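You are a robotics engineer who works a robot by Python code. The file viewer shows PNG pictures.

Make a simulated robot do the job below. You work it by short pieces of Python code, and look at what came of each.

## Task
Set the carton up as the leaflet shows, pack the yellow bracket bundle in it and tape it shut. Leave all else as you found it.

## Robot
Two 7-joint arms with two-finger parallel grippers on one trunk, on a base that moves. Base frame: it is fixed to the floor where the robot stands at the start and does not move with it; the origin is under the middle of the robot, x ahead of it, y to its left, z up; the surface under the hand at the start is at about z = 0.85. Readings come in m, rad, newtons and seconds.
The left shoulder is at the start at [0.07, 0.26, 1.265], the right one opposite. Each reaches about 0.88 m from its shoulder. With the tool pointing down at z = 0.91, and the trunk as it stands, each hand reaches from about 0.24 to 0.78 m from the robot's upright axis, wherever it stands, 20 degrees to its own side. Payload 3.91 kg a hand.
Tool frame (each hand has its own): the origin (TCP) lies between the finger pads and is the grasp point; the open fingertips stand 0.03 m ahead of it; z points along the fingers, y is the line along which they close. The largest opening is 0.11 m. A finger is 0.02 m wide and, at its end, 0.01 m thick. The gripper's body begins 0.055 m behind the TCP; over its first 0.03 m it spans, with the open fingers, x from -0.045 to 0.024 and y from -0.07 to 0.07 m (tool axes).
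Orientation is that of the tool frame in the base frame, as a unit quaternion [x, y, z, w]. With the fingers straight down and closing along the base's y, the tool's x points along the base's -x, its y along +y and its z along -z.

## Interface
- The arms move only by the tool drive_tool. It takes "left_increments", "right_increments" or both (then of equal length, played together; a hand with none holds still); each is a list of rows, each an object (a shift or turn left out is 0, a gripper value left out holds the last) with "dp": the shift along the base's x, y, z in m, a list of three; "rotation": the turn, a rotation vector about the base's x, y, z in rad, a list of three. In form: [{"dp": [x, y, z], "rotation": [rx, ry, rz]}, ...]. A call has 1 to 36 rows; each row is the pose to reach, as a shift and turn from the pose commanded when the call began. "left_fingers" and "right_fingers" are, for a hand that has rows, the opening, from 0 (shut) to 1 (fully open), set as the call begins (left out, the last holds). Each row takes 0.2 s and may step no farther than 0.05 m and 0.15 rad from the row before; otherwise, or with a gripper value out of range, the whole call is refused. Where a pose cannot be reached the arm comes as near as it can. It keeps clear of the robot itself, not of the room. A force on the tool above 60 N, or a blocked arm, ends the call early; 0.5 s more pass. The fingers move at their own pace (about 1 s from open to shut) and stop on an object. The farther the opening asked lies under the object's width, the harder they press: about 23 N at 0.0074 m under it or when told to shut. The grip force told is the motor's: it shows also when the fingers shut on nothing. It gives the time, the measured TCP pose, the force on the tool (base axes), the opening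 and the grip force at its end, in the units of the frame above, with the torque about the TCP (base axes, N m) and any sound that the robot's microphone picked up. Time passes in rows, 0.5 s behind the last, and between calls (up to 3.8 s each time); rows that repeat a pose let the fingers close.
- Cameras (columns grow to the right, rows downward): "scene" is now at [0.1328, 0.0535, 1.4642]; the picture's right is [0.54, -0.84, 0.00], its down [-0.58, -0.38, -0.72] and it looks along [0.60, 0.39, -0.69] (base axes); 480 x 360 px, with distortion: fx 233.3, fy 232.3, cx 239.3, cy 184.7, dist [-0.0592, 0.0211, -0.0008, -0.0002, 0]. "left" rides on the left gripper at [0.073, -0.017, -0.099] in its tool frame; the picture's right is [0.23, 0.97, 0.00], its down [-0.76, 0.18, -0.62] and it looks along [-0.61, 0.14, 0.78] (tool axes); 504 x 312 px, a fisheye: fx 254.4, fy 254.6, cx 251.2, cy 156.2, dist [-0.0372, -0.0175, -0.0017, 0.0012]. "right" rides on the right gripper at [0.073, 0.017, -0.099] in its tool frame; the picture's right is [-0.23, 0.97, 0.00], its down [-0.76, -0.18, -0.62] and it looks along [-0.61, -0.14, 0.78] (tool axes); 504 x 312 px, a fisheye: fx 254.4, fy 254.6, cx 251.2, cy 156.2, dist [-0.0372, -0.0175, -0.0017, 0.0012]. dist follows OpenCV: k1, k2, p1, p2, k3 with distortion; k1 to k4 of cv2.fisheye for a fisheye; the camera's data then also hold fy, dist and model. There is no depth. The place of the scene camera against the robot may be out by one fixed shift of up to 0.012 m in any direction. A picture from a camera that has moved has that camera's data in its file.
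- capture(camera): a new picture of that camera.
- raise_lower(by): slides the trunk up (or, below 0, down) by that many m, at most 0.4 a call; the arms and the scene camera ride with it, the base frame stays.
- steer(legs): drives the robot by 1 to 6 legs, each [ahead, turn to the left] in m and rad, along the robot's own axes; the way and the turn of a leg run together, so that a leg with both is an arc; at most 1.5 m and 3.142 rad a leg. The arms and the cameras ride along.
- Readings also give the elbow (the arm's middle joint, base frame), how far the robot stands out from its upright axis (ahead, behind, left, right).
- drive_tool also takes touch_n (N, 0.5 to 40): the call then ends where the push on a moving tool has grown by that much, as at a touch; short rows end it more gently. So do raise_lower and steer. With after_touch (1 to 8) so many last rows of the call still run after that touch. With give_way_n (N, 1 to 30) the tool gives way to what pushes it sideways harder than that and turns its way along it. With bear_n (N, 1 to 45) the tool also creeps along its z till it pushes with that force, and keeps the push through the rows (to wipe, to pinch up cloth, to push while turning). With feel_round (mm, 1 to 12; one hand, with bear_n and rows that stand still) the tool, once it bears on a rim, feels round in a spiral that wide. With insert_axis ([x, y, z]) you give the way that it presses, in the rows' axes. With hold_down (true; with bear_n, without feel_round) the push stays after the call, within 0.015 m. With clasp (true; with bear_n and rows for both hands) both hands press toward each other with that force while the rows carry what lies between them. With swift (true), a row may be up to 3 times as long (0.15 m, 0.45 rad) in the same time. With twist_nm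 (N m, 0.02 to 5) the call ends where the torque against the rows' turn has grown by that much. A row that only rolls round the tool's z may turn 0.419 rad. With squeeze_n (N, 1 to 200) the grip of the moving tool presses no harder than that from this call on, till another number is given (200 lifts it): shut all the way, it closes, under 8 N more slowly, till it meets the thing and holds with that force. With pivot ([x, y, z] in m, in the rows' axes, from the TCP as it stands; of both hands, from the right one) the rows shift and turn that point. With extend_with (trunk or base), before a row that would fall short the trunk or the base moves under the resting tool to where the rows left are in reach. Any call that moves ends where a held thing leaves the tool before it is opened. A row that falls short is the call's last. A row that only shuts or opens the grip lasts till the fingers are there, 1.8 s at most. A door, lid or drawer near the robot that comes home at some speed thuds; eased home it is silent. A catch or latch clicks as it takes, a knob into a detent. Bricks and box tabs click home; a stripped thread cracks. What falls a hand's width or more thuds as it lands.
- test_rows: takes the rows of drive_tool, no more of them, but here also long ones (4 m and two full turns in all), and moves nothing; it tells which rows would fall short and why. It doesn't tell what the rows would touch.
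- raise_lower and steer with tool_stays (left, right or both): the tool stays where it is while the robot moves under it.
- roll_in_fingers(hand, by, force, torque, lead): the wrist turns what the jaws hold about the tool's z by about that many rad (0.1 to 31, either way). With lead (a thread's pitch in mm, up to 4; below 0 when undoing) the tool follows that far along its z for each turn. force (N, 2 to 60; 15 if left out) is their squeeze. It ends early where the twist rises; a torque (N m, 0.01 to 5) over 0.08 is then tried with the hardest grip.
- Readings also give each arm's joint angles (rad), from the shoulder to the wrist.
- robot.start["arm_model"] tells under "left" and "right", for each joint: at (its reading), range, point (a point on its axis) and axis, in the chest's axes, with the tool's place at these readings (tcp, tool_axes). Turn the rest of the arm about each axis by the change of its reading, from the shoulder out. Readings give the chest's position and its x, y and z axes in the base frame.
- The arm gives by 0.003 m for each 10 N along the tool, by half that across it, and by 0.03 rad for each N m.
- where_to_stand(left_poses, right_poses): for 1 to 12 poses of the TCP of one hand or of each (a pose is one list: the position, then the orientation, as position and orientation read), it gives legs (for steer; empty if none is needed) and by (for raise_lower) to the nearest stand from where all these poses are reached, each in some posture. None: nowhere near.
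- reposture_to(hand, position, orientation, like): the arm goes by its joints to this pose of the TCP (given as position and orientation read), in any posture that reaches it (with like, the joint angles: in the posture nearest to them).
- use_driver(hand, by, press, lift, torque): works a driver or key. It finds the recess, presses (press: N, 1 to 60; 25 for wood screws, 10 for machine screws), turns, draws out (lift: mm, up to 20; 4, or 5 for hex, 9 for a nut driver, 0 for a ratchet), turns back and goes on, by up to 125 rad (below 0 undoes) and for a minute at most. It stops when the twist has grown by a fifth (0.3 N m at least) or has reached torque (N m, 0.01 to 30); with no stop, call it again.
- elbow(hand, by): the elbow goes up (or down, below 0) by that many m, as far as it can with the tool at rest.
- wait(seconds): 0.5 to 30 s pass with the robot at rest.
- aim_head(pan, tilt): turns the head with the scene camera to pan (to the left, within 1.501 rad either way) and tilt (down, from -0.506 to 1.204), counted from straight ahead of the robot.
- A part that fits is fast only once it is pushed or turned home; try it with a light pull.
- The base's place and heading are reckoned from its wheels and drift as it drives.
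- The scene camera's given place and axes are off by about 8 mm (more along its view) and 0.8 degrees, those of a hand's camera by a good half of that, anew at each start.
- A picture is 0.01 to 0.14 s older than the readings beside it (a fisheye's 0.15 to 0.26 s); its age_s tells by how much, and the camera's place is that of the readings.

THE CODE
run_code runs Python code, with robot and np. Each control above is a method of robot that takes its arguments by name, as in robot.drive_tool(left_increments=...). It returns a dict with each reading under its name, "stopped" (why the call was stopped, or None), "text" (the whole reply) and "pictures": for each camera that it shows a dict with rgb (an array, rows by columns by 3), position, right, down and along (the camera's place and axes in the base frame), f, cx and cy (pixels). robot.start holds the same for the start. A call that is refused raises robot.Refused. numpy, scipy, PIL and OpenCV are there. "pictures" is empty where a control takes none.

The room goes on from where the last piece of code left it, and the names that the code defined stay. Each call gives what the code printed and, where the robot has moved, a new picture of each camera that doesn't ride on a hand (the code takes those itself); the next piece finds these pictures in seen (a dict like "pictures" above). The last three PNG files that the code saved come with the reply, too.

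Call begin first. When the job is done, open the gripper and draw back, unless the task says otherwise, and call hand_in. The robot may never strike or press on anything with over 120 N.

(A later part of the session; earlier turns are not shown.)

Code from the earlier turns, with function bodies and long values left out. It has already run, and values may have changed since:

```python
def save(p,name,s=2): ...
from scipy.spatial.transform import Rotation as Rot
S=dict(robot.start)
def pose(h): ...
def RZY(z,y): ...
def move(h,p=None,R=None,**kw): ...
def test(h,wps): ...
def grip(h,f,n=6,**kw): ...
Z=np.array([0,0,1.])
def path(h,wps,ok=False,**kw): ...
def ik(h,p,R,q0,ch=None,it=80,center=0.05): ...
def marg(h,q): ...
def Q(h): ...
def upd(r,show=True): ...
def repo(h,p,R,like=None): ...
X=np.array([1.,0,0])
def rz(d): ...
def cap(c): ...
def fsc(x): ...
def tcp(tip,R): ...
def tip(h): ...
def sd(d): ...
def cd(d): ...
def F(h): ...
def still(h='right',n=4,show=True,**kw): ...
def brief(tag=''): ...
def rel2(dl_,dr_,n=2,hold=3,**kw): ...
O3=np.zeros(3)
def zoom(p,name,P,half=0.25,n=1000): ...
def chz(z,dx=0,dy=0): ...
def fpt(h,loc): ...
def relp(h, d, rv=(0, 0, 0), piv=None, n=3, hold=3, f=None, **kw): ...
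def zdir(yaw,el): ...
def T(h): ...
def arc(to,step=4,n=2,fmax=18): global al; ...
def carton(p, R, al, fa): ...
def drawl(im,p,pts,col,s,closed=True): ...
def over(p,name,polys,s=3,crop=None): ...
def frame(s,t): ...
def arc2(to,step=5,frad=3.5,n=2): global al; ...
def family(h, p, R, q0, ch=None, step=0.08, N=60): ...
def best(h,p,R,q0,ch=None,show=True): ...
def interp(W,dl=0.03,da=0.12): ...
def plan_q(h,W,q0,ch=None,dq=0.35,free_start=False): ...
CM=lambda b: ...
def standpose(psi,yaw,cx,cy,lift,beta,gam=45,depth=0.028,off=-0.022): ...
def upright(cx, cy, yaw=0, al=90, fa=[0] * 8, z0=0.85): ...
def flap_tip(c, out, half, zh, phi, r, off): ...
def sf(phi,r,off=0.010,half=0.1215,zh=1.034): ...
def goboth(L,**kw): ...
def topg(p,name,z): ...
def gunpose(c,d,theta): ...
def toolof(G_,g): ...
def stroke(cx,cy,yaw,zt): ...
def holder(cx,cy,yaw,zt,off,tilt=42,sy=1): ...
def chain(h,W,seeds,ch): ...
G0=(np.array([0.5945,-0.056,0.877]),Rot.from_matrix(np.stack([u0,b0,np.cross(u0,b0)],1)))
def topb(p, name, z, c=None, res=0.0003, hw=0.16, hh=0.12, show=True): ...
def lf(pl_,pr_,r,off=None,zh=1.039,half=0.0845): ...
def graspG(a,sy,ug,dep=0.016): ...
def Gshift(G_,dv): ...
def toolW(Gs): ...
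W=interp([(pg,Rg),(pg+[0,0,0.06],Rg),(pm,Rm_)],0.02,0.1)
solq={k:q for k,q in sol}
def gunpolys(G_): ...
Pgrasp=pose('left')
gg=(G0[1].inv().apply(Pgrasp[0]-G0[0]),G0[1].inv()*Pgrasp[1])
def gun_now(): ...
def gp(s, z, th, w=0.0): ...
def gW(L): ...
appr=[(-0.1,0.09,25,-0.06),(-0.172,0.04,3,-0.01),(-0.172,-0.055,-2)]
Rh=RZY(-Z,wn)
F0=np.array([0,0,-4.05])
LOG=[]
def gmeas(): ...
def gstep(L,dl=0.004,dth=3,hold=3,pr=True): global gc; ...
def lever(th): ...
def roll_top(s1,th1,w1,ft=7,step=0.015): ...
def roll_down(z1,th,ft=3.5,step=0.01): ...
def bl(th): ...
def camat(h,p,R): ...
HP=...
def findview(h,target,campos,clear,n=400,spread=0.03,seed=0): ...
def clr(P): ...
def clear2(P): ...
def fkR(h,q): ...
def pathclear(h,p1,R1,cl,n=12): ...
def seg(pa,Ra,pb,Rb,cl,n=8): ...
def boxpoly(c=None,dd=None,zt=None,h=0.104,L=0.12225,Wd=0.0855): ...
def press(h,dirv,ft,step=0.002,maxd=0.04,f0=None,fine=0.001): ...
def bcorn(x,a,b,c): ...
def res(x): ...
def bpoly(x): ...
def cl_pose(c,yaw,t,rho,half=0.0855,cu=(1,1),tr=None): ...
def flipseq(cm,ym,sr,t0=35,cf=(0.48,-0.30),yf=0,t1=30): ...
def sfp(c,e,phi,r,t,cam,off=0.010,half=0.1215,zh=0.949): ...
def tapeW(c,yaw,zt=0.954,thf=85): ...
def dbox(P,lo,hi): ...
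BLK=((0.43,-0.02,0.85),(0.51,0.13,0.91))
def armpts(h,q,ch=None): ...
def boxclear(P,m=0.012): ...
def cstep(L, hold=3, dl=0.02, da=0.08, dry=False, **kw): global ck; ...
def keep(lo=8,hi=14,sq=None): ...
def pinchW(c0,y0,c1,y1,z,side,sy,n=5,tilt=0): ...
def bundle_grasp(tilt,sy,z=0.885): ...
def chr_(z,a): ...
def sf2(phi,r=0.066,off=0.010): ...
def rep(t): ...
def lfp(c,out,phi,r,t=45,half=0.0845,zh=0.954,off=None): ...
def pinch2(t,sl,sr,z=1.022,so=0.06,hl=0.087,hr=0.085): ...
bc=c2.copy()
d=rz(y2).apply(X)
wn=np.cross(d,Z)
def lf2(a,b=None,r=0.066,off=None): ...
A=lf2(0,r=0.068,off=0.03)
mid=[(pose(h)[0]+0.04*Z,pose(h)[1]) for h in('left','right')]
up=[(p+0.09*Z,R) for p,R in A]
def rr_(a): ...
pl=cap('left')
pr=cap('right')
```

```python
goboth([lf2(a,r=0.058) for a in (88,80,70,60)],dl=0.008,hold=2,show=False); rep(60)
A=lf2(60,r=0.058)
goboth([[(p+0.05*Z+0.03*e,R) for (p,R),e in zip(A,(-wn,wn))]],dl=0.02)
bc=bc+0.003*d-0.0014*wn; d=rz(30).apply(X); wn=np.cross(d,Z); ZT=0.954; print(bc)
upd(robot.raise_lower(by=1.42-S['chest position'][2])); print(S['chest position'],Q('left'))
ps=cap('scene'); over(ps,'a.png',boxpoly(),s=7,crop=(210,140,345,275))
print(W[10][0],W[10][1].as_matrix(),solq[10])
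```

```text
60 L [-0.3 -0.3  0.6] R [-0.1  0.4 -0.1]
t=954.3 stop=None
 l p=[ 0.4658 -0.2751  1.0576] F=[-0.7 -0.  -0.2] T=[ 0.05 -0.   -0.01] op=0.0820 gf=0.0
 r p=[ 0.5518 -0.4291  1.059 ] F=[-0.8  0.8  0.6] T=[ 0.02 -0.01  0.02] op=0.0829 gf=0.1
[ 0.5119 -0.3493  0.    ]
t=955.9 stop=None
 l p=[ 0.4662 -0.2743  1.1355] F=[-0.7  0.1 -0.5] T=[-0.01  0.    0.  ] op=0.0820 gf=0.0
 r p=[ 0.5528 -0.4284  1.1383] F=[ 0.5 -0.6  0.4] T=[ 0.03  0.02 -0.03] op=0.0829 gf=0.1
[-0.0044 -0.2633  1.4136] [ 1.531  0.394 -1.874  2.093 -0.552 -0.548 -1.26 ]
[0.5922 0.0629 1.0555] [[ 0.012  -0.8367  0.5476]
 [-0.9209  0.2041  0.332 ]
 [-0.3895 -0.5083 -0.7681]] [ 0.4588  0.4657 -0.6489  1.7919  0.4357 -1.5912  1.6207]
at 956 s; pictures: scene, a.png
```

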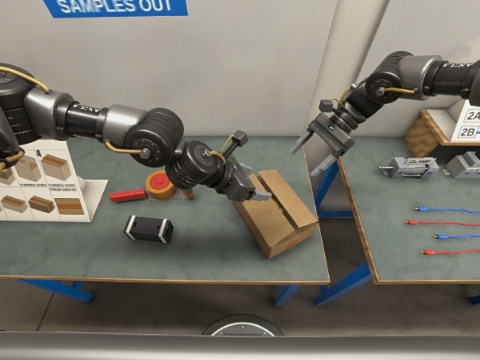

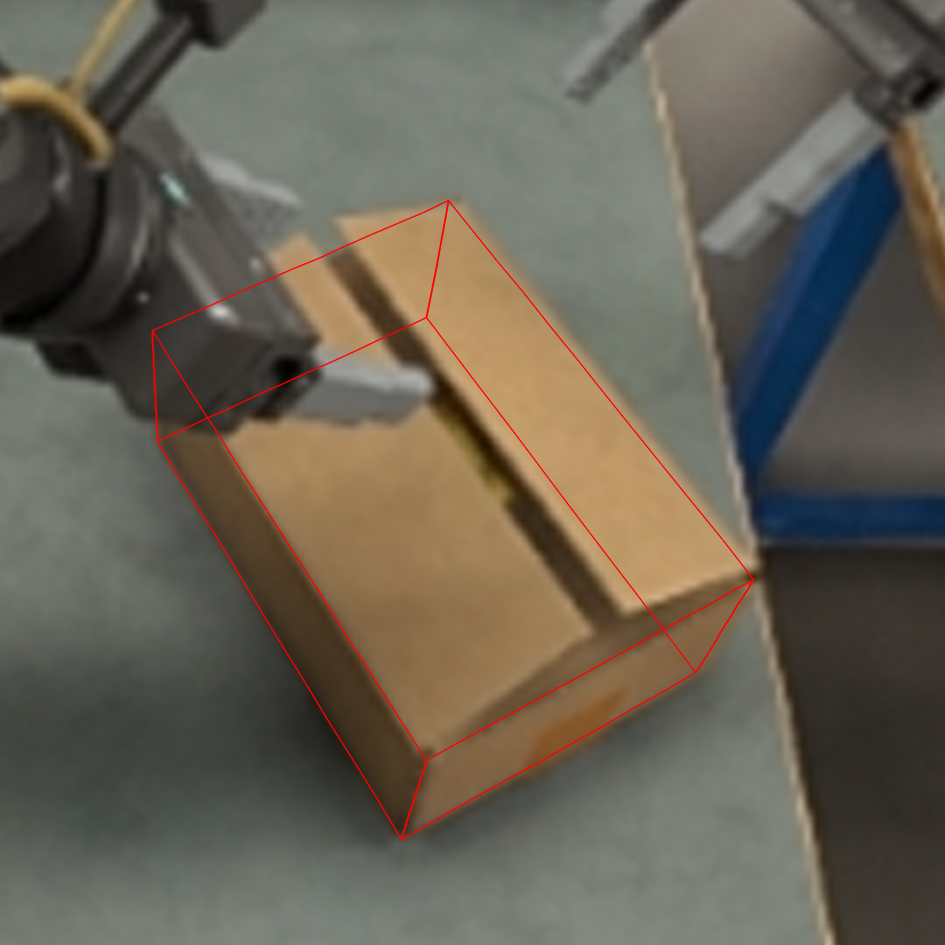

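```python
path('left',[(np.array([0.54,-0.06,1.16]),pose('left')[1])],f=0.45)
repo('left',*W[14],like=solq[14])
path('left',[W[12],W[10],W[8],W[6]],dl=0.03,da=0.1,hold=4); print(Q('left'))
pl=cap('left'); over(pl,'a.png',gunpolys(G0),s=2)
```

```text
t=957.8 stop=None
 l p=[ 0.5394 -0.0605  1.1601] F=[-0.7 -0.7  0. ] T=[-0.04 -0.01 -0.04] op=0.0492 gf=0.2
 r p=[ 0.5534 -0.4299  1.1365] F=[ 0.4 -0.5  0.6] T=[0.   0.01 0.03] op=0.0829 gf=0.1
t=962.7 stop=None
 l p=[0.5949 0.0169 1.1175] F=[-0.4 -0.4  0.3] T=[0.   0.01 0.01] op=0.0492 gf=0.1
 r p=[ 0.5531 -0.4286  1.1381] F=[-0.2  0.4 -0.4] T=[-0.03 -0.01  0.01] op=0.0829 gf=0.0
[ 0.454  0.567 -0.754  2.009  0.433 -1.36   1.663]
t=965.5 stop=None
 l p=[0.5895 0.1087 0.9937] F=[-0.9  0.9  0.6] T=[-0.02 -0.01  0.  ] op=0.0492 gf=0.0
 r p=[ 0.553  -0.4285  1.1381] F=[-0.7 -0.   0.1] T=[0.01 0.02 0.01] op=0.0829 gf=0.0
[ 0.529  0.372 -0.564  1.454  0.428 -1.745  1.593]
at 965 s; pictures: scene, a.png
```

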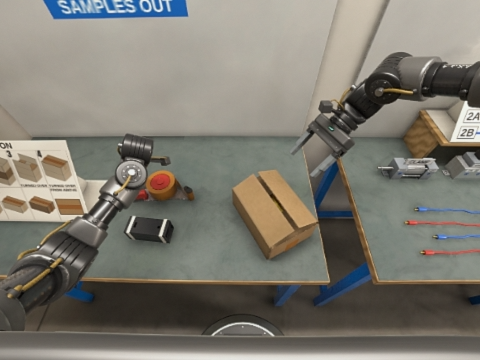

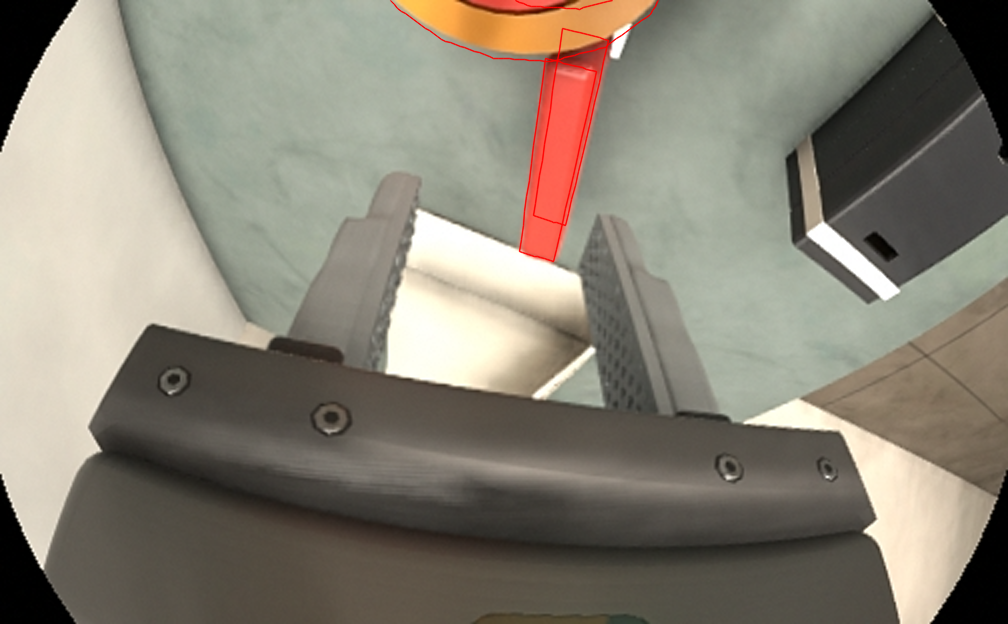

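```python
path('left',[W[4],W[3]],dl=0.025,da=0.08)
path('left',[W[1],(Pgrasp[0]+np.array([0,-0.0005,0.0003]),Pgrasp[1])],dl=0.012,hold=3)
grip('left',0.0)
pg2=pose('left'); gg_old=gg
gg=(G0[1].inv().apply(pg2[0]-G0[0]+np.array([0,0.001,0])),G0[1].inv()*pg2[1]); print(gg[0],gg_old[0],(gg[1]*gg_old[1].inv()).magnitude())
path('left',[W[1],W[3]],dl=0.012,hold=2)
path('left',[W[i] for i in (4,6,8,10,12)],dl=0.03,da=0.1)
path('left',[W[i] for i in (14,16,18,20,22,24)],dl=0.03,da=0.1,hold=3); print(Q('left'))
ps=cap('scene'); over(ps,'a.png',gunpolys(gun_now()),s=4,crop=(80,0,330,220))
```

```text
t=966.8 stop=None
 l p=[0.591  0.1412 0.9473] F=[-0.9 -0.4  0.6] T=[-0.02 -0.    0.06] op=0.0492 gf=0.0
 r p=[ 0.5534 -0.4286  1.138 ] F=[-0.8 -0.8  0.1] T=[ 0.02 -0.01  0.01] op=0.0829 gf=0.1
t=968.6 stop=None
 l p=[0.5903 0.1423 0.8881] F=[ 0.3 -1.2  0.5] T=[ 0.01 -0.   -0.01] op=0.0492 gf=0.1
 r p=[ 0.553  -0.4286  1.1382] F=[-0.5  0.2  0.4] T=[ 0.01 -0.03  0.  ] op=0.0829 gf=0.1
t=970.6 stop=None
 l p=[0.5907 0.1424 0.8877] F=[0.1 0.4 0.3] T=[-0.15 -0.14 -0.04] op=0.0220 gf=23.6
 r p=[ 0.553  -0.4287  1.1382] F=[ 1.2 -0.4  0.3] T=[-0.01  0.05  0.03] op=0.0829 gf=0.0
[ 0.1962  0.0355 -0.0107] [ 0.1953  0.0353 -0.01  ] 0.005923621125921702
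t=972.7 stop=None
 l p=[0.5899 0.1428 0.9483] F=[-0.3 -0.3 -4.6] T=[0.27 0.14 0.  ] op=0.0220 gf=23.1
 r p=[ 0.5533 -0.4283  1.138 ] F=[ 0.6 -0.4 -1.1] T=[ 0.01 -0.02 -0.02] op=0.0829 gf=0.1
t=975.3 stop=None
 l p=[0.5926 0.0404 1.0864] F=[-0.3  0.3 -4.5] T=[ 0.33 -0.03  0.  ] op=0.0220 gf=22.9
 r p=[ 0.5533 -0.4285  1.1379] F=[-0.2  0.8  0. ] T=[0.01 0.02 0.02] op=0.0829 gf=0.0
t=978.7 stop=None
 l p=[ 0.5948 -0.0952  1.2695] F=[-0.2  0.1 -4.2] T=[ 0.22 -0.21 -0.04] op=0.0220 gf=23.7
 r p=[ 0.5535 -0.4286  1.1379] F=[-0.1  0.6  1.1] T=[ 0.01 -0.02 -0.01] op=0.0829 gf=0.1
[ 0.55   0.667 -0.887  2.084  0.349 -0.482  1.662]
at 979 s; pictures: scene, a.png
```

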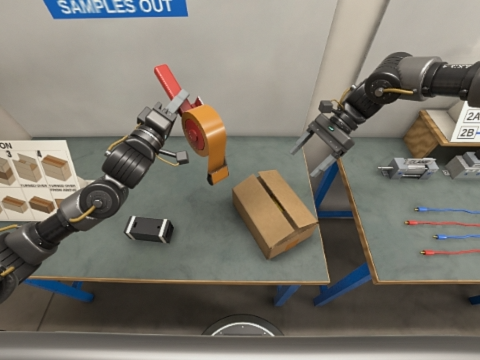

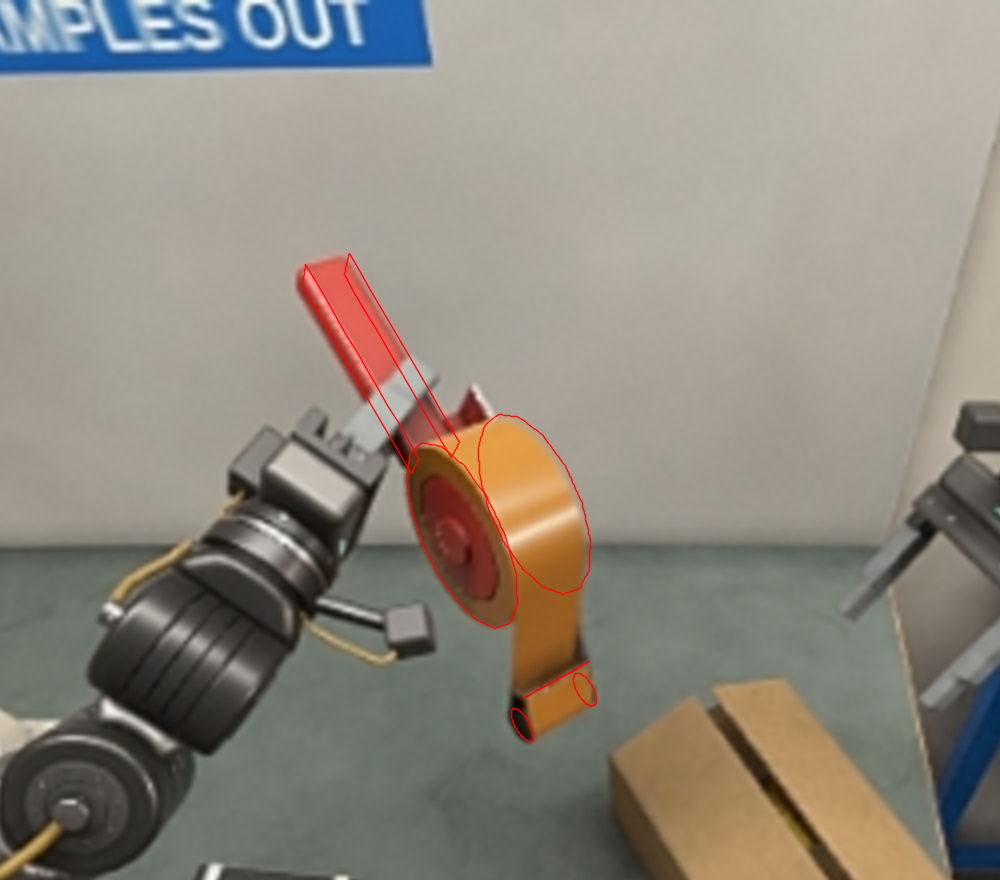

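```python
print(Rh.as_matrix()); print([ (np.round(a[0],3)) if isinstance(a,tuple) and len(a)==2 else a for a in appr])
Rh=RZY(-Z,wn); hp=lambda z: (bc+0.01*d+Z*(ZT+0.03+z),Rh)
r=test('right',[hp(0.16)])
path('right',[hp(0.16)],f=0.3); print(Q('right'))
upd(robot.raise_lower(by=1.31-S['chest position'][2])); print(S['chest position'],Q('right'),S['right_elbow'],gun_now()[0])
def gunpts(G_): return np.concatenate([np.array(p) for p in gunpolys(G_)]+[np.array([G_[0]+G_[1].apply([u,b,0.027]) for u in(0.05,0.1,0.18) for b in(-0.005,0.04)])])
qh,e,_=ik('right',*hp(0),Q('right'),center=0); AP=armpts('right',qh)[0]; print(armpts('right',qh)[1][3:])
HPw=hp(0)[0]+Rh.apply(HP)
for k in ((-0.15,0.05,5),(-0.15,-0.056,-2),(-0.134,0,-2),(-0.11,0.012,1),(-0.095,0.012,2)):
    G_=gp(*k); P=gunpts(G_); p_,R_=toolof(G_,gg); P=np.concatenate([P,p_+R_.apply(HP)])
    print(k,'arm axis %.3f'%np.linalg.norm(P[:,None]-AP[None],axis=2).min(),'hand %.3f'%np.linalg.norm(P[:,None]-HPw[None],axis=2).min())
```

```text
[[ 0.8007  0.599   0.    ]
 [ 0.599  -0.8007 -0.    ]
 [-0.      0.     -1.    ]]
[(-0.1, 0.09, 25, -0.06), (-0.172, 0.04, 3, -0.01), (-0.172, -0.055, -2)]
every row is in reach
t=982.1 stop=None
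 l p=[ 0.5951 -0.0945  1.2708] F=[ 0.2 -0.4 -4. ] T=[ 0.25 -0.19  0.  ] op=0.0220 gf=22.9
 r p=[ 0.5195 -0.3432  1.144 ] F=[-1.  -0.3 -0.3] T=[0.04 0.02 0.01] op=0.0331 gf=0.0
[ 1.777  0.178 -1.944  1.651 -1.22   0.173 -0.618]
t=984.0 stop=None
 l p=[ 0.5959 -0.0952  1.1633] F=[-0.4 -0.9 -4.5] T=[ 0.23 -0.25 -0.01] op=0.0220 gf=22.8
 r p=[ 0.5195 -0.346   1.0381] F=[-0.8 -0.5  0. ] T=[0.   0.01 0.  ] op=0.0331 gf=0.0
[-0.0045 -0.2622  1.3106] [ 1.782  0.176 -1.951  1.651 -1.215  0.178 -0.618] [ 0.4421 -0.5563  1.3803] [ 0.4861 -0.1898  1.026 ]
[[ 0.446  -0.5492  1.3407]
 [ 0.5127 -0.3434  1.2511]
 [ 0.5205 -0.3443  1.174 ]
 [ 0.5206 -0.3444  1.119 ]]
(-0.15, 0.05, 5) arm axis 0.089 hand 0.069
(-0.15, -0.056, -2) arm axis 0.139 hand 0.083
(-0.134, 0, -2) arm axis 0.117 hand 0.067
(-0.11, 0.012, 1) arm axis 0.083 hand 0.039
(-0.095, 0.012, 2) arm axis 0.068 hand 0.026
at 984 s; pictures: scene
```

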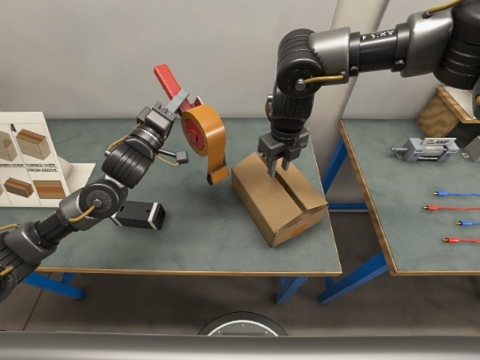

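```python
hp=lambda z: (bc+0.022*d+Z*(ZT+0.03+z),Rh)
path('right',[hp(0.045)],hold=1)
path('right',[hp(0.004)],dl=0.006,hold=2)
press('right',-Z,13,step=0.001,maxd=0.012,f0=O3*0)
print(tip('right'))
Wa=[toolof(gp(*a),gg) for a in ((-0.06,0.09,35,-0.13),(-0.13,0.08,18,-0.07),(-0.172,0.04,3,-0.01),(-0.172,-0.055,-2,0))]
print(gmeas()); test('left',Wa+[toolof(gp(-0.134,-0.055,-2),gg),toolof(gp(-0.13,0.01,0),gg),toolof(gp(0,0.012,25),gg),toolof(gp(0.11,0.012,55),gg),toolof(gp(0.134,-0.005,85),gg),toolof(gp(0.134,-0.06,85),gg),toolof(gp(0.134,-0.06,38),gg)])
Gp=gun_now()
for a in ((-0.06,0.09,35,-0.13),(-0.13,0.08,18,-0.07),(-0.172,0.04,3,-0.01)):
    G_=gp(*a); P=gunpts(G_); p_,R_=toolof(G_,gg); P=np.concatenate([P,p_+R_.apply(HP)])
    AP=armpts('right',Q('right'))[0]; HPw=pose('right')[0]+Rh.apply(HP)
    print(a,'arm axis %.3f'%np.linalg.norm(P[:,None]-AP[None],axis=2).min(),'hand %.3f'%np.linalg.norm(P[:,None]-HPw[None],axis=2).min())
```

```text
t=984.9 stop=None
 l p=[ 0.596  -0.0954  1.1629] F=[ 0.4  0.2 -3.9] T=[ 0.22 -0.17  0.01] op=0.0220 gf=22.4
 r p=[ 0.5296 -0.3373  1.0278] F=[-0.2 -0.4  0.1] T=[ 0.02 -0.01  0.02] op=0.0331 gf=0.0
t=986.8 stop=None
 l p=[ 0.5945 -0.095   1.1637] F=[-0.6 -1.1 -4. ] T=[ 0.24 -0.24 -0.02] op=0.0220 gf=22.9
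 r p=[ 0.5329 -0.3388  0.9903] F=[-0.4 -1.   5.8] T=[-0.03  0.   -0.01] op=0.0325 gf=0.1
  0.0010 F 5.9 [ 0.533  -0.3385  0.9893]
  0.0020 F 5.0 [ 0.5331 -0.3384  0.9889]
  0.0030 F 5.6 [ 0.5323 -0.3389  0.9873]
  0.0040 F 5.5 [ 0.5326 -0.337   0.9853]
  0.0050 F 5.7 [ 0.5332 -0.3386  0.9847]
  0.0060 F 8.1 [ 0.5332 -0.3386  0.9844]
  0.0070 F 8.7 [ 0.5332 -0.3386  0.9843]
  0.0080 F 11.1 [ 0.5332 -0.3386  0.9842]
  0.0090 F 13.0 [ 0.5332 -0.3386  0.9842]
[ 0.5332 -0.3386  0.9542]
[ 0.0558  0.0738 56.8565 -0.1506]
left hand would fall short: row 11, 12, 13, 14, 15, 16, 17, 18, 19, 20, 21 (row 11: the arm would meet the other arm; short by 0.024 m and 0.052 rad; another posture of the arm reaches the last pose; with extend_with the robot looks for a place from which the rows are in reach)
(-0.06, 0.09, 35, -0.13) arm axis 0.100 hand 0.034
(-0.13, 0.08, 18, -0.07) arm axis 0.073 hand 0.057
(-0.172, 0.04, 3, -0.01) arm axis 0.119 hand 0.107
at 993 s; pictures: scene
```

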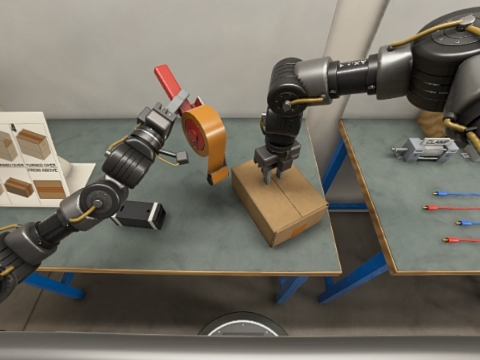

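```python
appr2=((-0.07,0.085,32,-0.15),(-0.15,0.06,10,-0.10),(-0.172,0.03,2,-0.02),(-0.16,-0.054,-2,0))
Wa=[toolof(gp(*a),gg) for a in appr2]
r=test('left',Wa+[toolof(gp(-0.134,-0.055,-2),gg),toolof(gp(-0.13,0.01,0),gg),toolof(gp(-0.095,0.012,2),gg)])
if 'fall short' not in r['text']:
    path('left',Wa[:3],dl=0.025,da=0.1); path('left',Wa[3:],dl=0.012,hold=3); gc=np.array(appr2[-1],float); print(Q('left'),gmeas())
    ps=cap('scene'); over(ps,'a.png',gunpolys(gun_now())+boxpoly(),s=5,crop=(160,100,360,290))
    pl=cap('left'); over(pl,'b.png',gunpolys(gun_now())+boxpoly(),s=2)
```

```text
every row is in reach
t=998.4 stop=None
 l p=[ 0.324  -0.422   1.1806] F=[-0.2 -0.4 -4.3] T=[ 0.05 -0.08 -0.03] op=0.0220 gf=23.0
 r p=[ 0.5332 -0.3386  0.9842] F=[-0.6 -1.4 12.6] T=[0.02 0.08 0.02] op=0.0325 gf=0.1
t=1000.7 stop=None
 l p=[ 0.3315 -0.4417  1.0936] F=[-0.2 -0.2 -3.9] T=[ 0.06 -0.02 -0.01] op=0.0220 gf=23.2
 r p=[ 0.5332 -0.3386  0.9842] F=[-0.8 -0.5 12.5] T=[0.01 0.06 0.  ] op=0.0325 gf=0.1
[ 0.23   0.065 -1.306  1.873  0.305  0.115  0.126] [-0.1613 -0.0555 -1.6676  0.0002]
at 1001 s; pictures: scene, a.png, b.png
```

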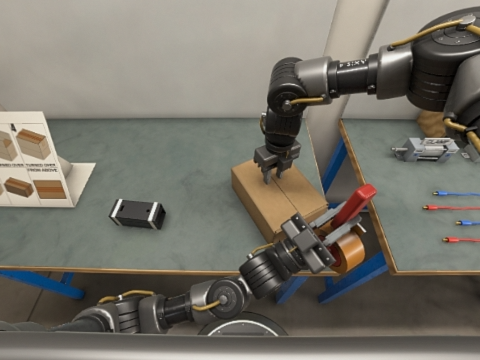

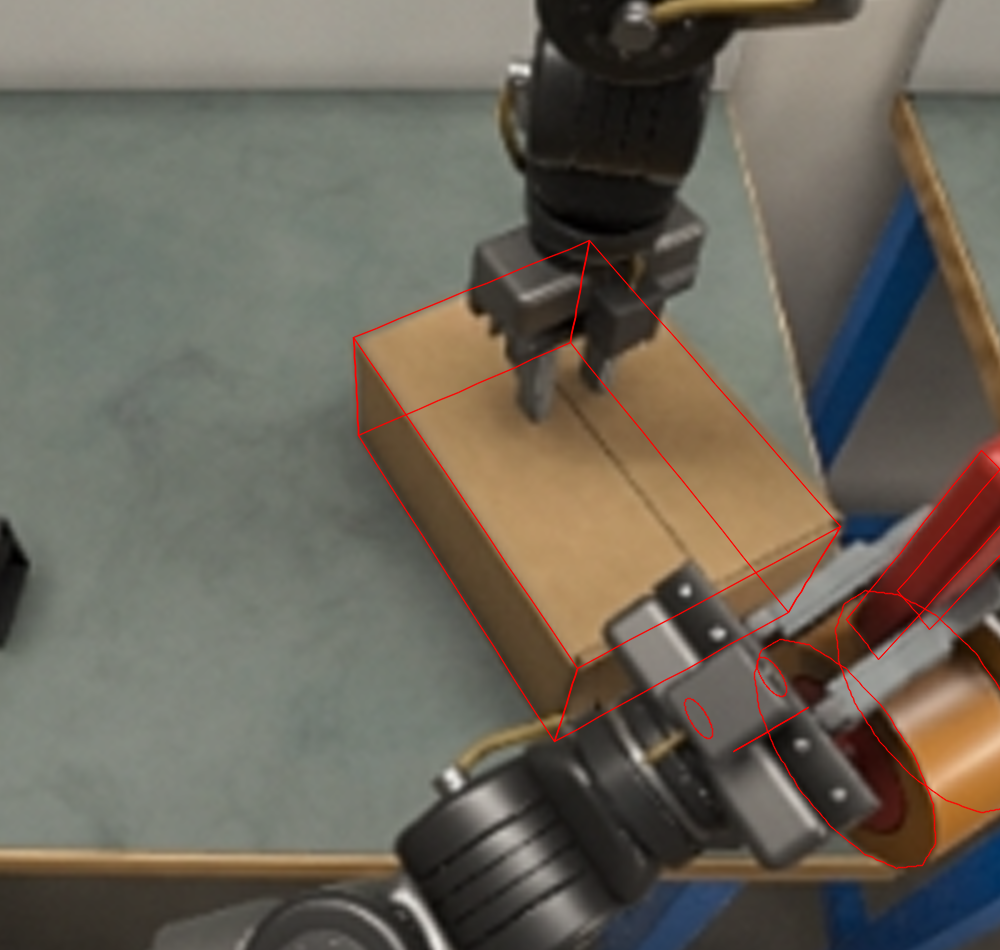

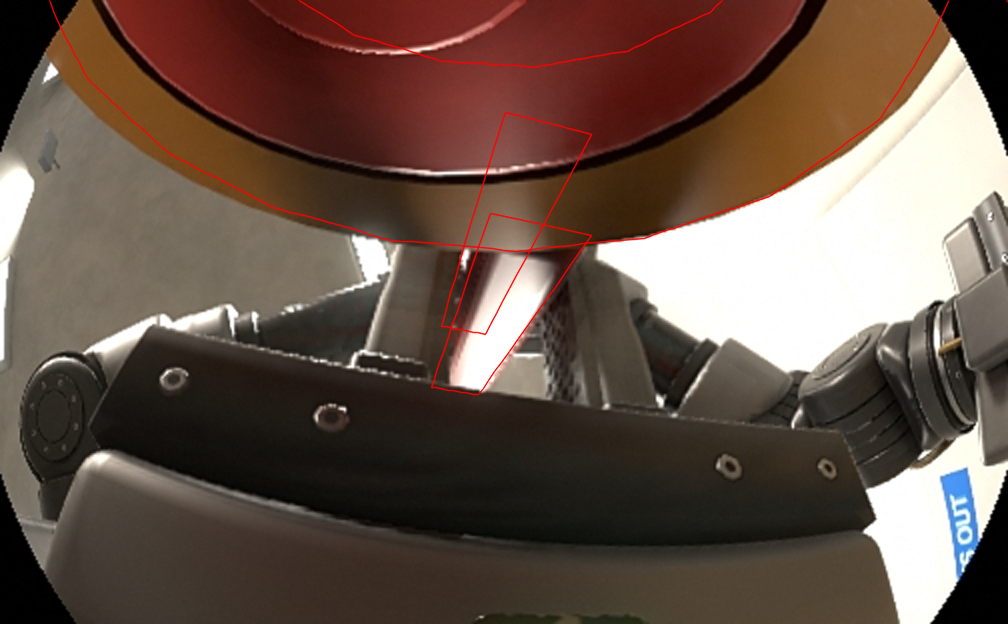

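```python
print(S['left_elbow']); LOG2=len(LOG)
gstep([(-0.143,-0.054,-2)])
for s_ in (-0.140,-0.138,-0.1365,-0.135,-0.1335,-0.132,-0.1305,-0.129,-0.1275,-0.126):
    f=gstep([(s_,-0.054,-2)])
    if -f@d>4.0: break
sw=gc[0]
for z in (-0.047,-0.037,-0.026,-0.015,-0.005):
    f=gstep([(gc[0]+np.clip((4.2+f@d)*0.0005,-0.001,0.001),z,-2)],dl=0.003)
```

```text
[ 0.1574 -0.0059  0.9425]
cmd -0.1430 -0.0540 -2 | meas -0.1444 -0.0552 -1.7 w0.0007 | Fd -0.5 Fz -0.3 Fw -1.1 Tw 0.08 op 0.0220 | R Fd -1.3 Fz 12.0
cmd -0.1400 -0.0540 -2 | meas -0.1428 -0.0548 -1.6 w0.0006 | Fd -0.1 Fz -0.6 Fw 0.2 Tw 0.04 op 0.0220 | R Fd -0.6 Fz 12.5
cmd -0.1380 -0.0540 -2 | meas -0.1394 -0.0541 -1.6 w0.0006 | Fd -0.8 Fz 0.4 Fw -0.1 Tw 0.08 op 0.0220 | R Fd -1.2 Fz 11.9
cmd -0.1365 -0.0540 -2 | meas -0.1377 -0.0545 -1.6 w0.0009 | Fd 0.7 Fz 0.4 Fw -0.2 Tw 0.06 op 0.0220 | R Fd -1.7 Fz 11.9
cmd -0.1350 -0.0540 -2 | meas -0.1377 -0.0557 -1.7 w0.0008 | Fd -0.3 Fz -0.1 Fw 0.3 Tw 0.08 op 0.0220 | R Fd -0.8 Fz 11.7
cmd -0.1335 -0.0540 -2 | meas -0.1355 -0.0558 -1.7 w-0.0003 | Fd 0.1 Fz -0.6 Fw -0.1 Tw 0.06 op 0.0220 | R Fd -0.4 Fz 12.4
cmd -0.1320 -0.0540 -2 | meas -0.1337 -0.0557 -1.7 w-0.0003 | Fd -0.3 Fz 0.2 Fw -0.2 Tw 0.04 op 0.0220 | R Fd -0.9 Fz 13.9
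cmd -0.1305 -0.0540 -2 | meas -0.1340 -0.0562 -1.3 w0.0008 | Fd -2.0 Fz 1.0 Fw -0.2 Tw -0.19 op 0.0220 | R Fd -0.7 Fz 12.6
cmd -0.1290 -0.0540 -2 | meas -0.1334 -0.0569 -1.0 w-0.0001 | Fd -1.3 Fz 0.2 Fw 0.4 Tw -0.38 op 0.0220 | R Fd 0.3 Fz 12.7
cmd -0.1275 -0.0540 -2 | meas -0.1336 -0.0556 -0.8 w0.0009 | Fd -3.2 Fz -0.3 Fw 0.1 Tw -0.55 op 0.0220 | R Fd 0.4 Fz 12.1
cmd -0.1260 -0.0540 -2 | meas -0.1317 -0.0573 -0.5 w0.0012 | Fd -3.1 Fz -1.0 Fw -0.9 Tw -0.66 op 0.0220 | R Fd 0.5 Fz 11.0
  > heard: rip
cmd -0.1255 -0.0470 -2 | meas -0.1324 -0.0490 -0.6 w0.0018 | Fd -3.2 Fz -0.1 Fw -0.8 Tw -0.62 op 0.0220 | R Fd -0.3 Fz 12.1
cmd -0.1250 -0.0370 -2 | meas -0.1317 -0.0383 -0.6 w0.0008 | Fd -3.0 Fz -0.2 Fw -0.0 Tw -0.66 op 0.0220 | R Fd -0.4 Fz 11.9
  > heard: snap, rip
cmd -0.1244 -0.0260 -2 | meas -0.1324 -0.0273 -0.5 w-0.0000 | Fd -4.1 Fz 0.0 Fw 0.1 Tw -0.67 op 0.0222 | R Fd 0.4 Fz 11.4
  > heard: rip
cmd -0.1243 -0.0150 -2 | meas -0.1312 -0.0176 -0.6 w0.0007 | Fd -4.4 Fz -0.8 Fw 0.2 Tw -0.61 op 0.0222 | R Fd 0.4 Fz 11.9
cmd -0.1244 -0.0050 -2 | meas -0.1320 -0.0079 -0.6 w-0.0010 | Fd -2.8 Fz -0.4 Fw -0.2 Tw -0.66 op 0.0222 | R Fd 0.3 Fz 11.8
  > heard: rip
at 1019 s; pictures: scene
```

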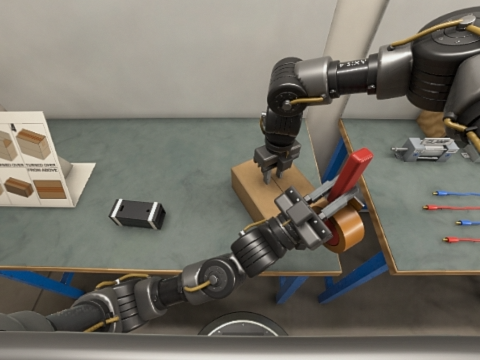

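```python
gstep([(-0.1238,0.004,-1)],dl=0.003)
gstep([(-0.1215,0.009,0)],dl=0.003)
gstep([(-0.1175,0.0118,1)],dl=0.003)
f=gstep([(-0.112,0.0118,2)],dl=0.003)
for i in range(5):
    if f[2]>5.5: break
    f=gstep([(gc[0],gc[1]-0.0008,2)])
f=gstep([(-0.10,gc[1],3)],dl=0.003)
f=gstep([(-0.088,gc[1]+np.clip((f[2]-7)*0.0003,-0.001,0.001),3)],dl=0.003)
ps=cap('scene'); over(ps,'a.png',[],s=8,crop=(220,150,360,270))
```

```text
cmd -0.1238 0.0040 -1 | meas -0.1286 0.0030 -0.0 w0.0037 | Fd -2.0 Fz 1.7 Fw 0.1 Tw -0.41 op 0.0222 | R Fd 0.0 Fz 11.6
cmd -0.1215 0.0090 0 | meas -0.1243 0.0076 0.4 w0.0021 | Fd -2.7 Fz 1.8 Fw -0.0 Tw -0.12 op 0.0219 | R Fd -0.1 Fz 12.2
cmd -0.1175 0.0118 1 | meas -0.1196 0.0109 1.4 w0.0009 | Fd -1.4 Fz 3.0 Fw 0.1 Tw -0.14 op 0.0219 | R Fd -0.2 Fz 12.5
cmd -0.1120 0.0118 2 | meas -0.1108 0.0128 1.7 w0.0018 | Fd -0.3 Fz 5.8 Fw -0.8 Tw 0.08 op 0.0219 | R Fd -0.1 Fz 11.7
  > heard: rip
cmd -0.1000 0.0118 3 | meas -0.1002 0.0132 2.9 w0.0009 | Fd -0.5 Fz 6.3 Fw 0.1 Tw 0.08 op 0.0219 | R Fd 1.2 Fz 12.1
cmd -0.0880 0.0116 3 | meas -0.0876 0.0121 2.9 w0.0015 | Fd -1.0 Fz 9.6 Fw 0.1 Tw 0.09 op 0.0219 | R Fd 0.2 Fz 12.0
  > heard: rip
at 1027 s; pictures: scene, a.png
```

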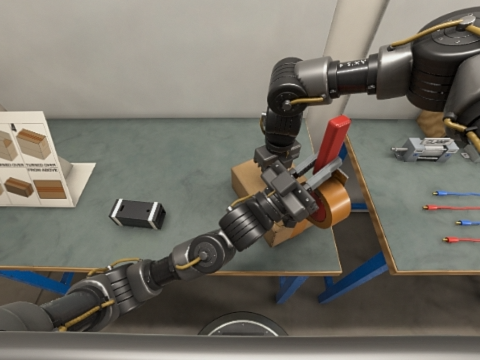

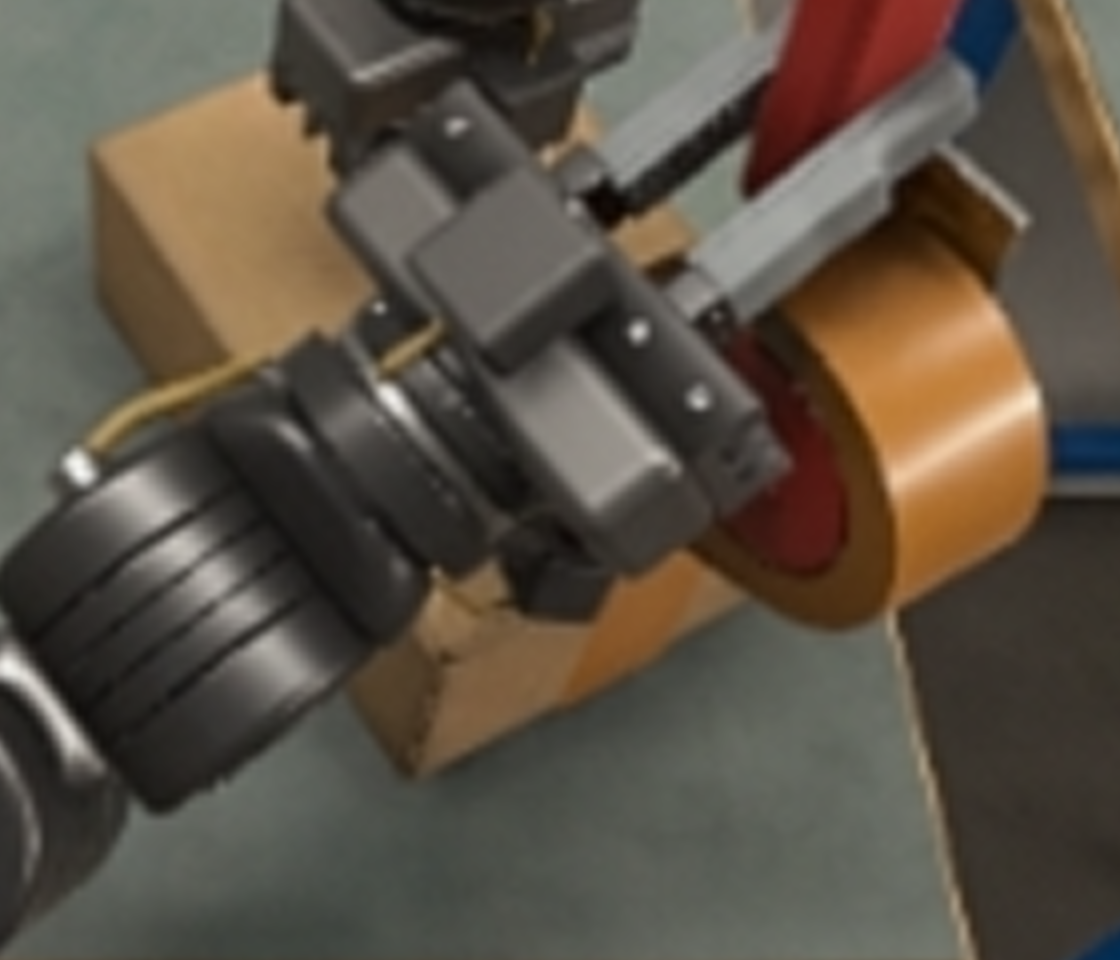

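```python
Rh2=RZY(-wn*sd(45)-Z*cd(45),d); Ph2=bc+0.03*d+0.056*wn
p0,R0=pose('right'); rv=(Rh2*R0.inv()).as_rotvec()
Wr=[(p0+0.02*Z,R0),(p0+0.045*Z+0.025*d+0.03*wn,R0),(p0+0.05*Z+0.025*d+0.06*wn,Rot.from_rotvec(rv*0.5)*R0),(tcp(Ph2+Z*(ZT+0.03),Rh2),Rh2)]
r=test('right',Wr+[(tcp(Ph2+Z*(ZT+0.005),Rh2),Rh2)])
if 'fall short' not in r['text']:
    path('right',Wr[:2],dl=0.01); print(F('left')-F0)
    path('right',Wr[2:],f=0.95,dl=0.02,hold=2)
    move('right',tcp(Ph2+Z*(ZT+0.012),Rh2),Rh2,dl=0.01,hold=2)
    press('right',-Z,8,f0=O3*0,maxd=0.015,step=0.0015); print(Q('right'),F('left')-F0,S['left_elbow'])
    pr=cap('right'); save(pr,'a.png')
```

```text
every row is in reach
t=1029.6 stop=None
 l p=[ 0.4097 -0.3979  1.164 ] F=[-0.4  0.1  5. ] T=[ 0.11 -0.16  0.03] op=0.0219 gf=22.9
 r p=[ 0.5696 -0.3508  1.024 ] F=[ 0.4  0.4 -0.8] T=[-0.04 -0.    0.03] op=0.0332 gf=0.0
[-0.4061  0.0713  9.05  ]
t=1033.3 stop=None
 l p=[ 0.4097 -0.3978  1.164 ] F=[-0.2  0.8  4.5] T=[ 0.16 -0.27  0.01] op=0.0219 gf=22.9
 r p=[ 0.5771 -0.4031  1.0058] F=[-0.3  0.7 -0.5] T=[ 0.02  0.05 -0.01] op=0.1043 gf=0.1
t=1034.4 stop=None
 l p=[ 0.4098 -0.3977  1.164 ] F=[0.1 0.4 4.3] T=[ 0.18 -0.22  0.01] op=0.0219 gf=23.2
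 r p=[ 0.575  -0.4007  0.9863] F=[-0.7  1.2  0.1] T=[-0.02 -0.04  0.  ] op=0.1043 gf=0.1
  0.0045 F 2.4 [ 0.5752 -0.4007  0.9832]
  0.0055 F 5.4 [ 0.5752 -0.4008  0.9831]
  0.0065 F 8.0 [ 0.5753 -0.4008  0.983 ]
[ 1.597  0.365 -2.241  1.131 -0.522  1.    -2.519] [ 0.5888 -0.1527  7.25  ] [0.22   0.0146 0.9695]
at 1038 s; pictures: scene, a.png
```

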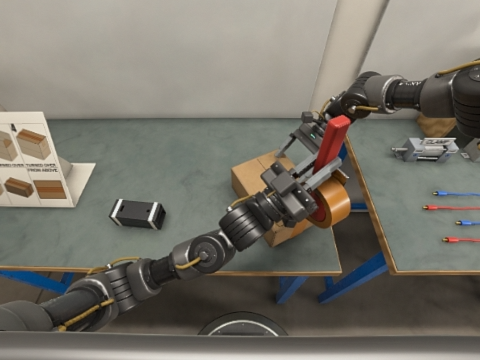

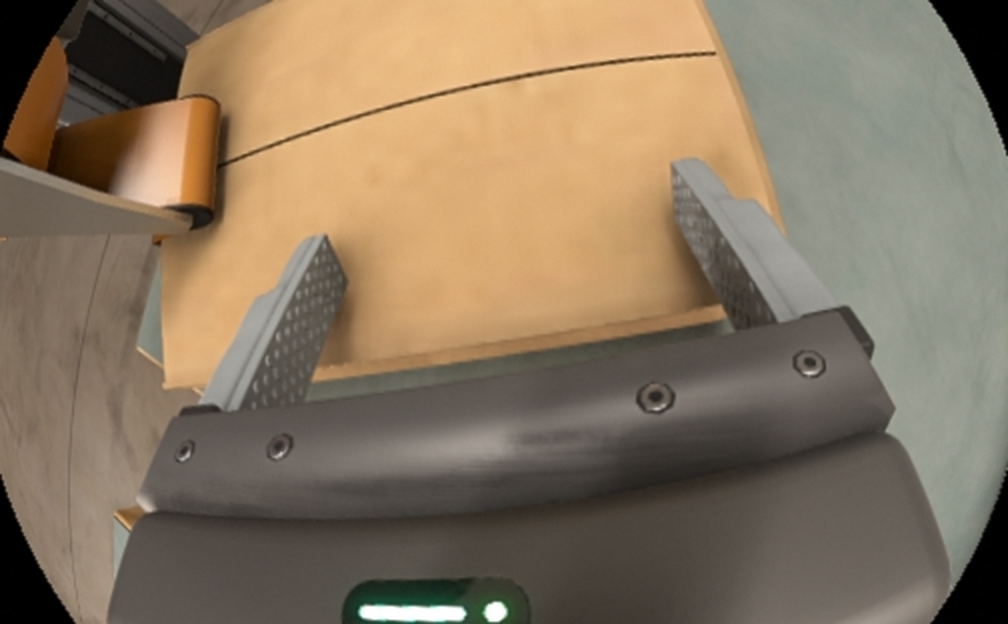

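```python
def armrep():
    P,pts=armpts('left',Q('left')); print('   arm: axis-black %.3f'%dbox(P,*BLK).min(),'elbow',np.round(pts[3],3),'marg %.2f'%marg('left',Q('left')),Q('left'))
armrep()
for k in ((-0.088,0.012,3),(0,0.012,25),(0.11,0.012,55),(0.134,-0.005,82),(0.134,-0.06,82),(0.134,-0.06,38)):
    fam=family('left',*toolof(gp(*k),gg),ik('left',*toolof(gp(*k),gg),Q('left'))[0])
    print(k,[(round(float(e[2]),2),round(marg('left',q),2),round(float(dbox(armpts('left',q)[0],*BLK).min()),3)) for q,e in fam[::max(1,len(fam)//7)]])
```

```text
   arm: axis-black 0.208 elbow [0.218 0.015 0.965] marg 0.52 [ 0.396  0.117 -1.162  1.986  0.257 -0.061  0.372]
(-0.088, 0.012, 3) [(1.14, 0.03, 0.21), (1.09, 0.34, 0.184), (1.04, 0.54, 0.168), (0.99, 0.52, 0.184), (0.96, 0.51, 0.214), (0.94, 0.39, 0.244), (0.94, 0.22, 0.26)]
(0, 0.012, 25) [(1.2, 0.04, 0.166), (1.15, 0.31, 0.167), (1.1, 0.57, 0.161), (1.05, 0.72, 0.154), (1.01, 0.66, 0.151), (0.98, 0.54, 0.157), (0.96, 0.38, 0.168), (0.96, 0.19, 0.178)]
(0.11, 0.012, 55) [(1.22, 0.06, 0.139), (1.18, 0.51, 0.13), (1.13, 0.76, 0.132), (1.08, 0.73, 0.137), (1.04, 0.62, 0.131), (1.01, 0.45, 0.121), (1.01, 0.25, 0.121), (1.03, 0.06, 0.122)]
(0.134, -0.005, 82) [(1.13, 0.03, 0.101), (1.1, 0.38, 0.104), (1.07, 0.6, 0.108), (1.05, 0.51, 0.109), (1.05, 0.4, 0.105), (1.05, 0.27, 0.096), (1.07, 0.17, 0.089), (1.08, 0.08, 0.09)]
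(0.134, -0.06, 82) [(1.09, 0.07, 0.075), (1.08, 0.31, 0.07), (1.08, 0.44, 0.073), (1.07, 0.47, 0.077), (1.07, 0.45, 0.08), (1.07, 0.42, 0.082), (1.08, 0.38, 0.082), (1.1, 0.21, 0.087)]
(0.134, -0.06, 38) [(1.16, 0.04, 0.08), (1.13, 0.38, 0.075), (1.09, 0.68, 0.086), (1.05, 0.66, 0.096), (1.02, 0.55, 0.096), (1.0, 0.39, 0.093), (1.01, 0.21, 0.084), (1.04, 0.06, 0.072)]
at 1038 s; pictures: none, as the robot has not moved
```

```python
roll_top(0.0,24,-0.001); armrep()
roll_top(0.108,60,-0.001); armrep()
pr=cap('right'); save(pr,'a.png')
ps=cap('scene'); over(ps,'b.png',[],s=7,crop=(210,135,350,265))
```

```text
cmd -0.0733 0.0117 6 | meas -0.0743 0.0117 6.4 w0.0014 | Fd -0.6 Fz 6.6 Fw -0.6 Tw 0.12 op 0.0219 | R Fd -1.9 Fz 6.8
  > heard: rip
cmd -0.0587 0.0117 10 | meas -0.0600 0.0125 10.2 w0.0036 | Fd -0.1 Fz 7.4 Fw -0.5 Tw 0.00 op 0.0219 | R Fd -2.1 Fz 8.8
cmd -0.0440 0.0117 14 | meas -0.0438 0.0117 13.4 w-0.0005 | Fd -0.2 Fz 6.8 Fw -0.1 Tw -0.04 op 0.0219 | R Fd -2.4 Fz 7.6
  > heard: rip
cmd -0.0293 0.0116 17 | meas -0.0312 0.0118 17.6 w0.0008 | Fd -0.4 Fz 6.3 Fw 0.4 Tw -0.17 op 0.0219 | R Fd -1.1 Fz 7.4
  > heard: rip
cmd -0.0147 0.0113 20 | meas -0.0168 0.0101 21.3 w0.0003 | Fd -0.3 Fz 7.4 Fw 1.1 Tw -0.23 op 0.0219 | R Fd -1.3 Fz 7.2
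  > heard: rip
cmd 0.0000 0.0112 24 | meas -0.0033 0.0100 24.6 w0.0008 | Fd -0.5 Fz 7.2 Fw 0.3 Tw -0.30 op 0.0219 | R Fd -1.9 Fz 7.4
   arm: axis-black 0.154 elbow [0.255 0.05  0.989] marg 0.60 [ 0.497  0.199 -0.932  1.815  0.194 -0.026  0.946]
cmd 0.0135 0.0109 28 | meas 0.0109 0.0110 29.1 w0.0012 | Fd -2.0 Fz 6.6 Fw -0.7 Tw -0.40 op 0.0219 | R Fd -2.1 Fz 6.9
  > heard: rip
cmd 0.0270 0.0104 33 | meas 0.0251 0.0118 33.6 w-0.0000 | Fd -0.7 Fz 5.0 Fw 0.0 Tw -0.27 op 0.0219 | R Fd -2.1 Fz 8.1
  > heard: rip
cmd 0.0405 0.0093 38 | meas 0.0382 0.0108 38.3 w0.0014 | Fd 0.4 Fz 6.6 Fw -0.0 Tw -0.32 op 0.0219 | R Fd -2.7 Fz 6.6
cmd 0.0540 0.0086 42 | meas 0.0515 0.0109 43.1 w0.0010 | Fd -1.1 Fz 5.5 Fw -0.5 Tw -0.48 op 0.0219 | R Fd -2.1 Fz 6.7
  > heard: rip
cmd 0.0675 0.0074 46 | meas 0.0627 0.0098 48.0 w-0.0007 | Fd -0.7 Fz 7.0 Fw -0.3 Tw -0.65 op 0.0219 | R Fd -1.6 Fz 6.3
  > heard: rip
cmd 0.0810 0.0068 51 | meas 0.0767 0.0103 52.4 w0.0003 | Fd -0.5 Fz 7.1 Fw -0.2 Tw -0.78 op 0.0219 | R Fd -1.5 Fz 6.9
cmd 0.0945 0.0062 56 | meas 0.0908 0.0101 56.8 w0.0008 | Fd 1.5 Fz 5.5 Fw -0.5 Tw -0.51 op 0.0219 | R Fd -1.9 Fz 7.2
  > heard: rip
cmd 0.1080 0.0047 60 | meas 0.1036 0.0088 61.7 w-0.0000 | Fd 0.2 Fz 7.5 Fw -0.1 Tw -0.86 op 0.0220 | R Fd -1.9 Fz 7.0
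  > heard: rip
   arm: axis-black 0.121 elbow [0.31  0.048 1.027] marg 0.58 [ 0.656  0.175 -0.654  1.269 -0.042  0.098  1.642]
at 1059 s; pictures: scene, a.png, b.png
```

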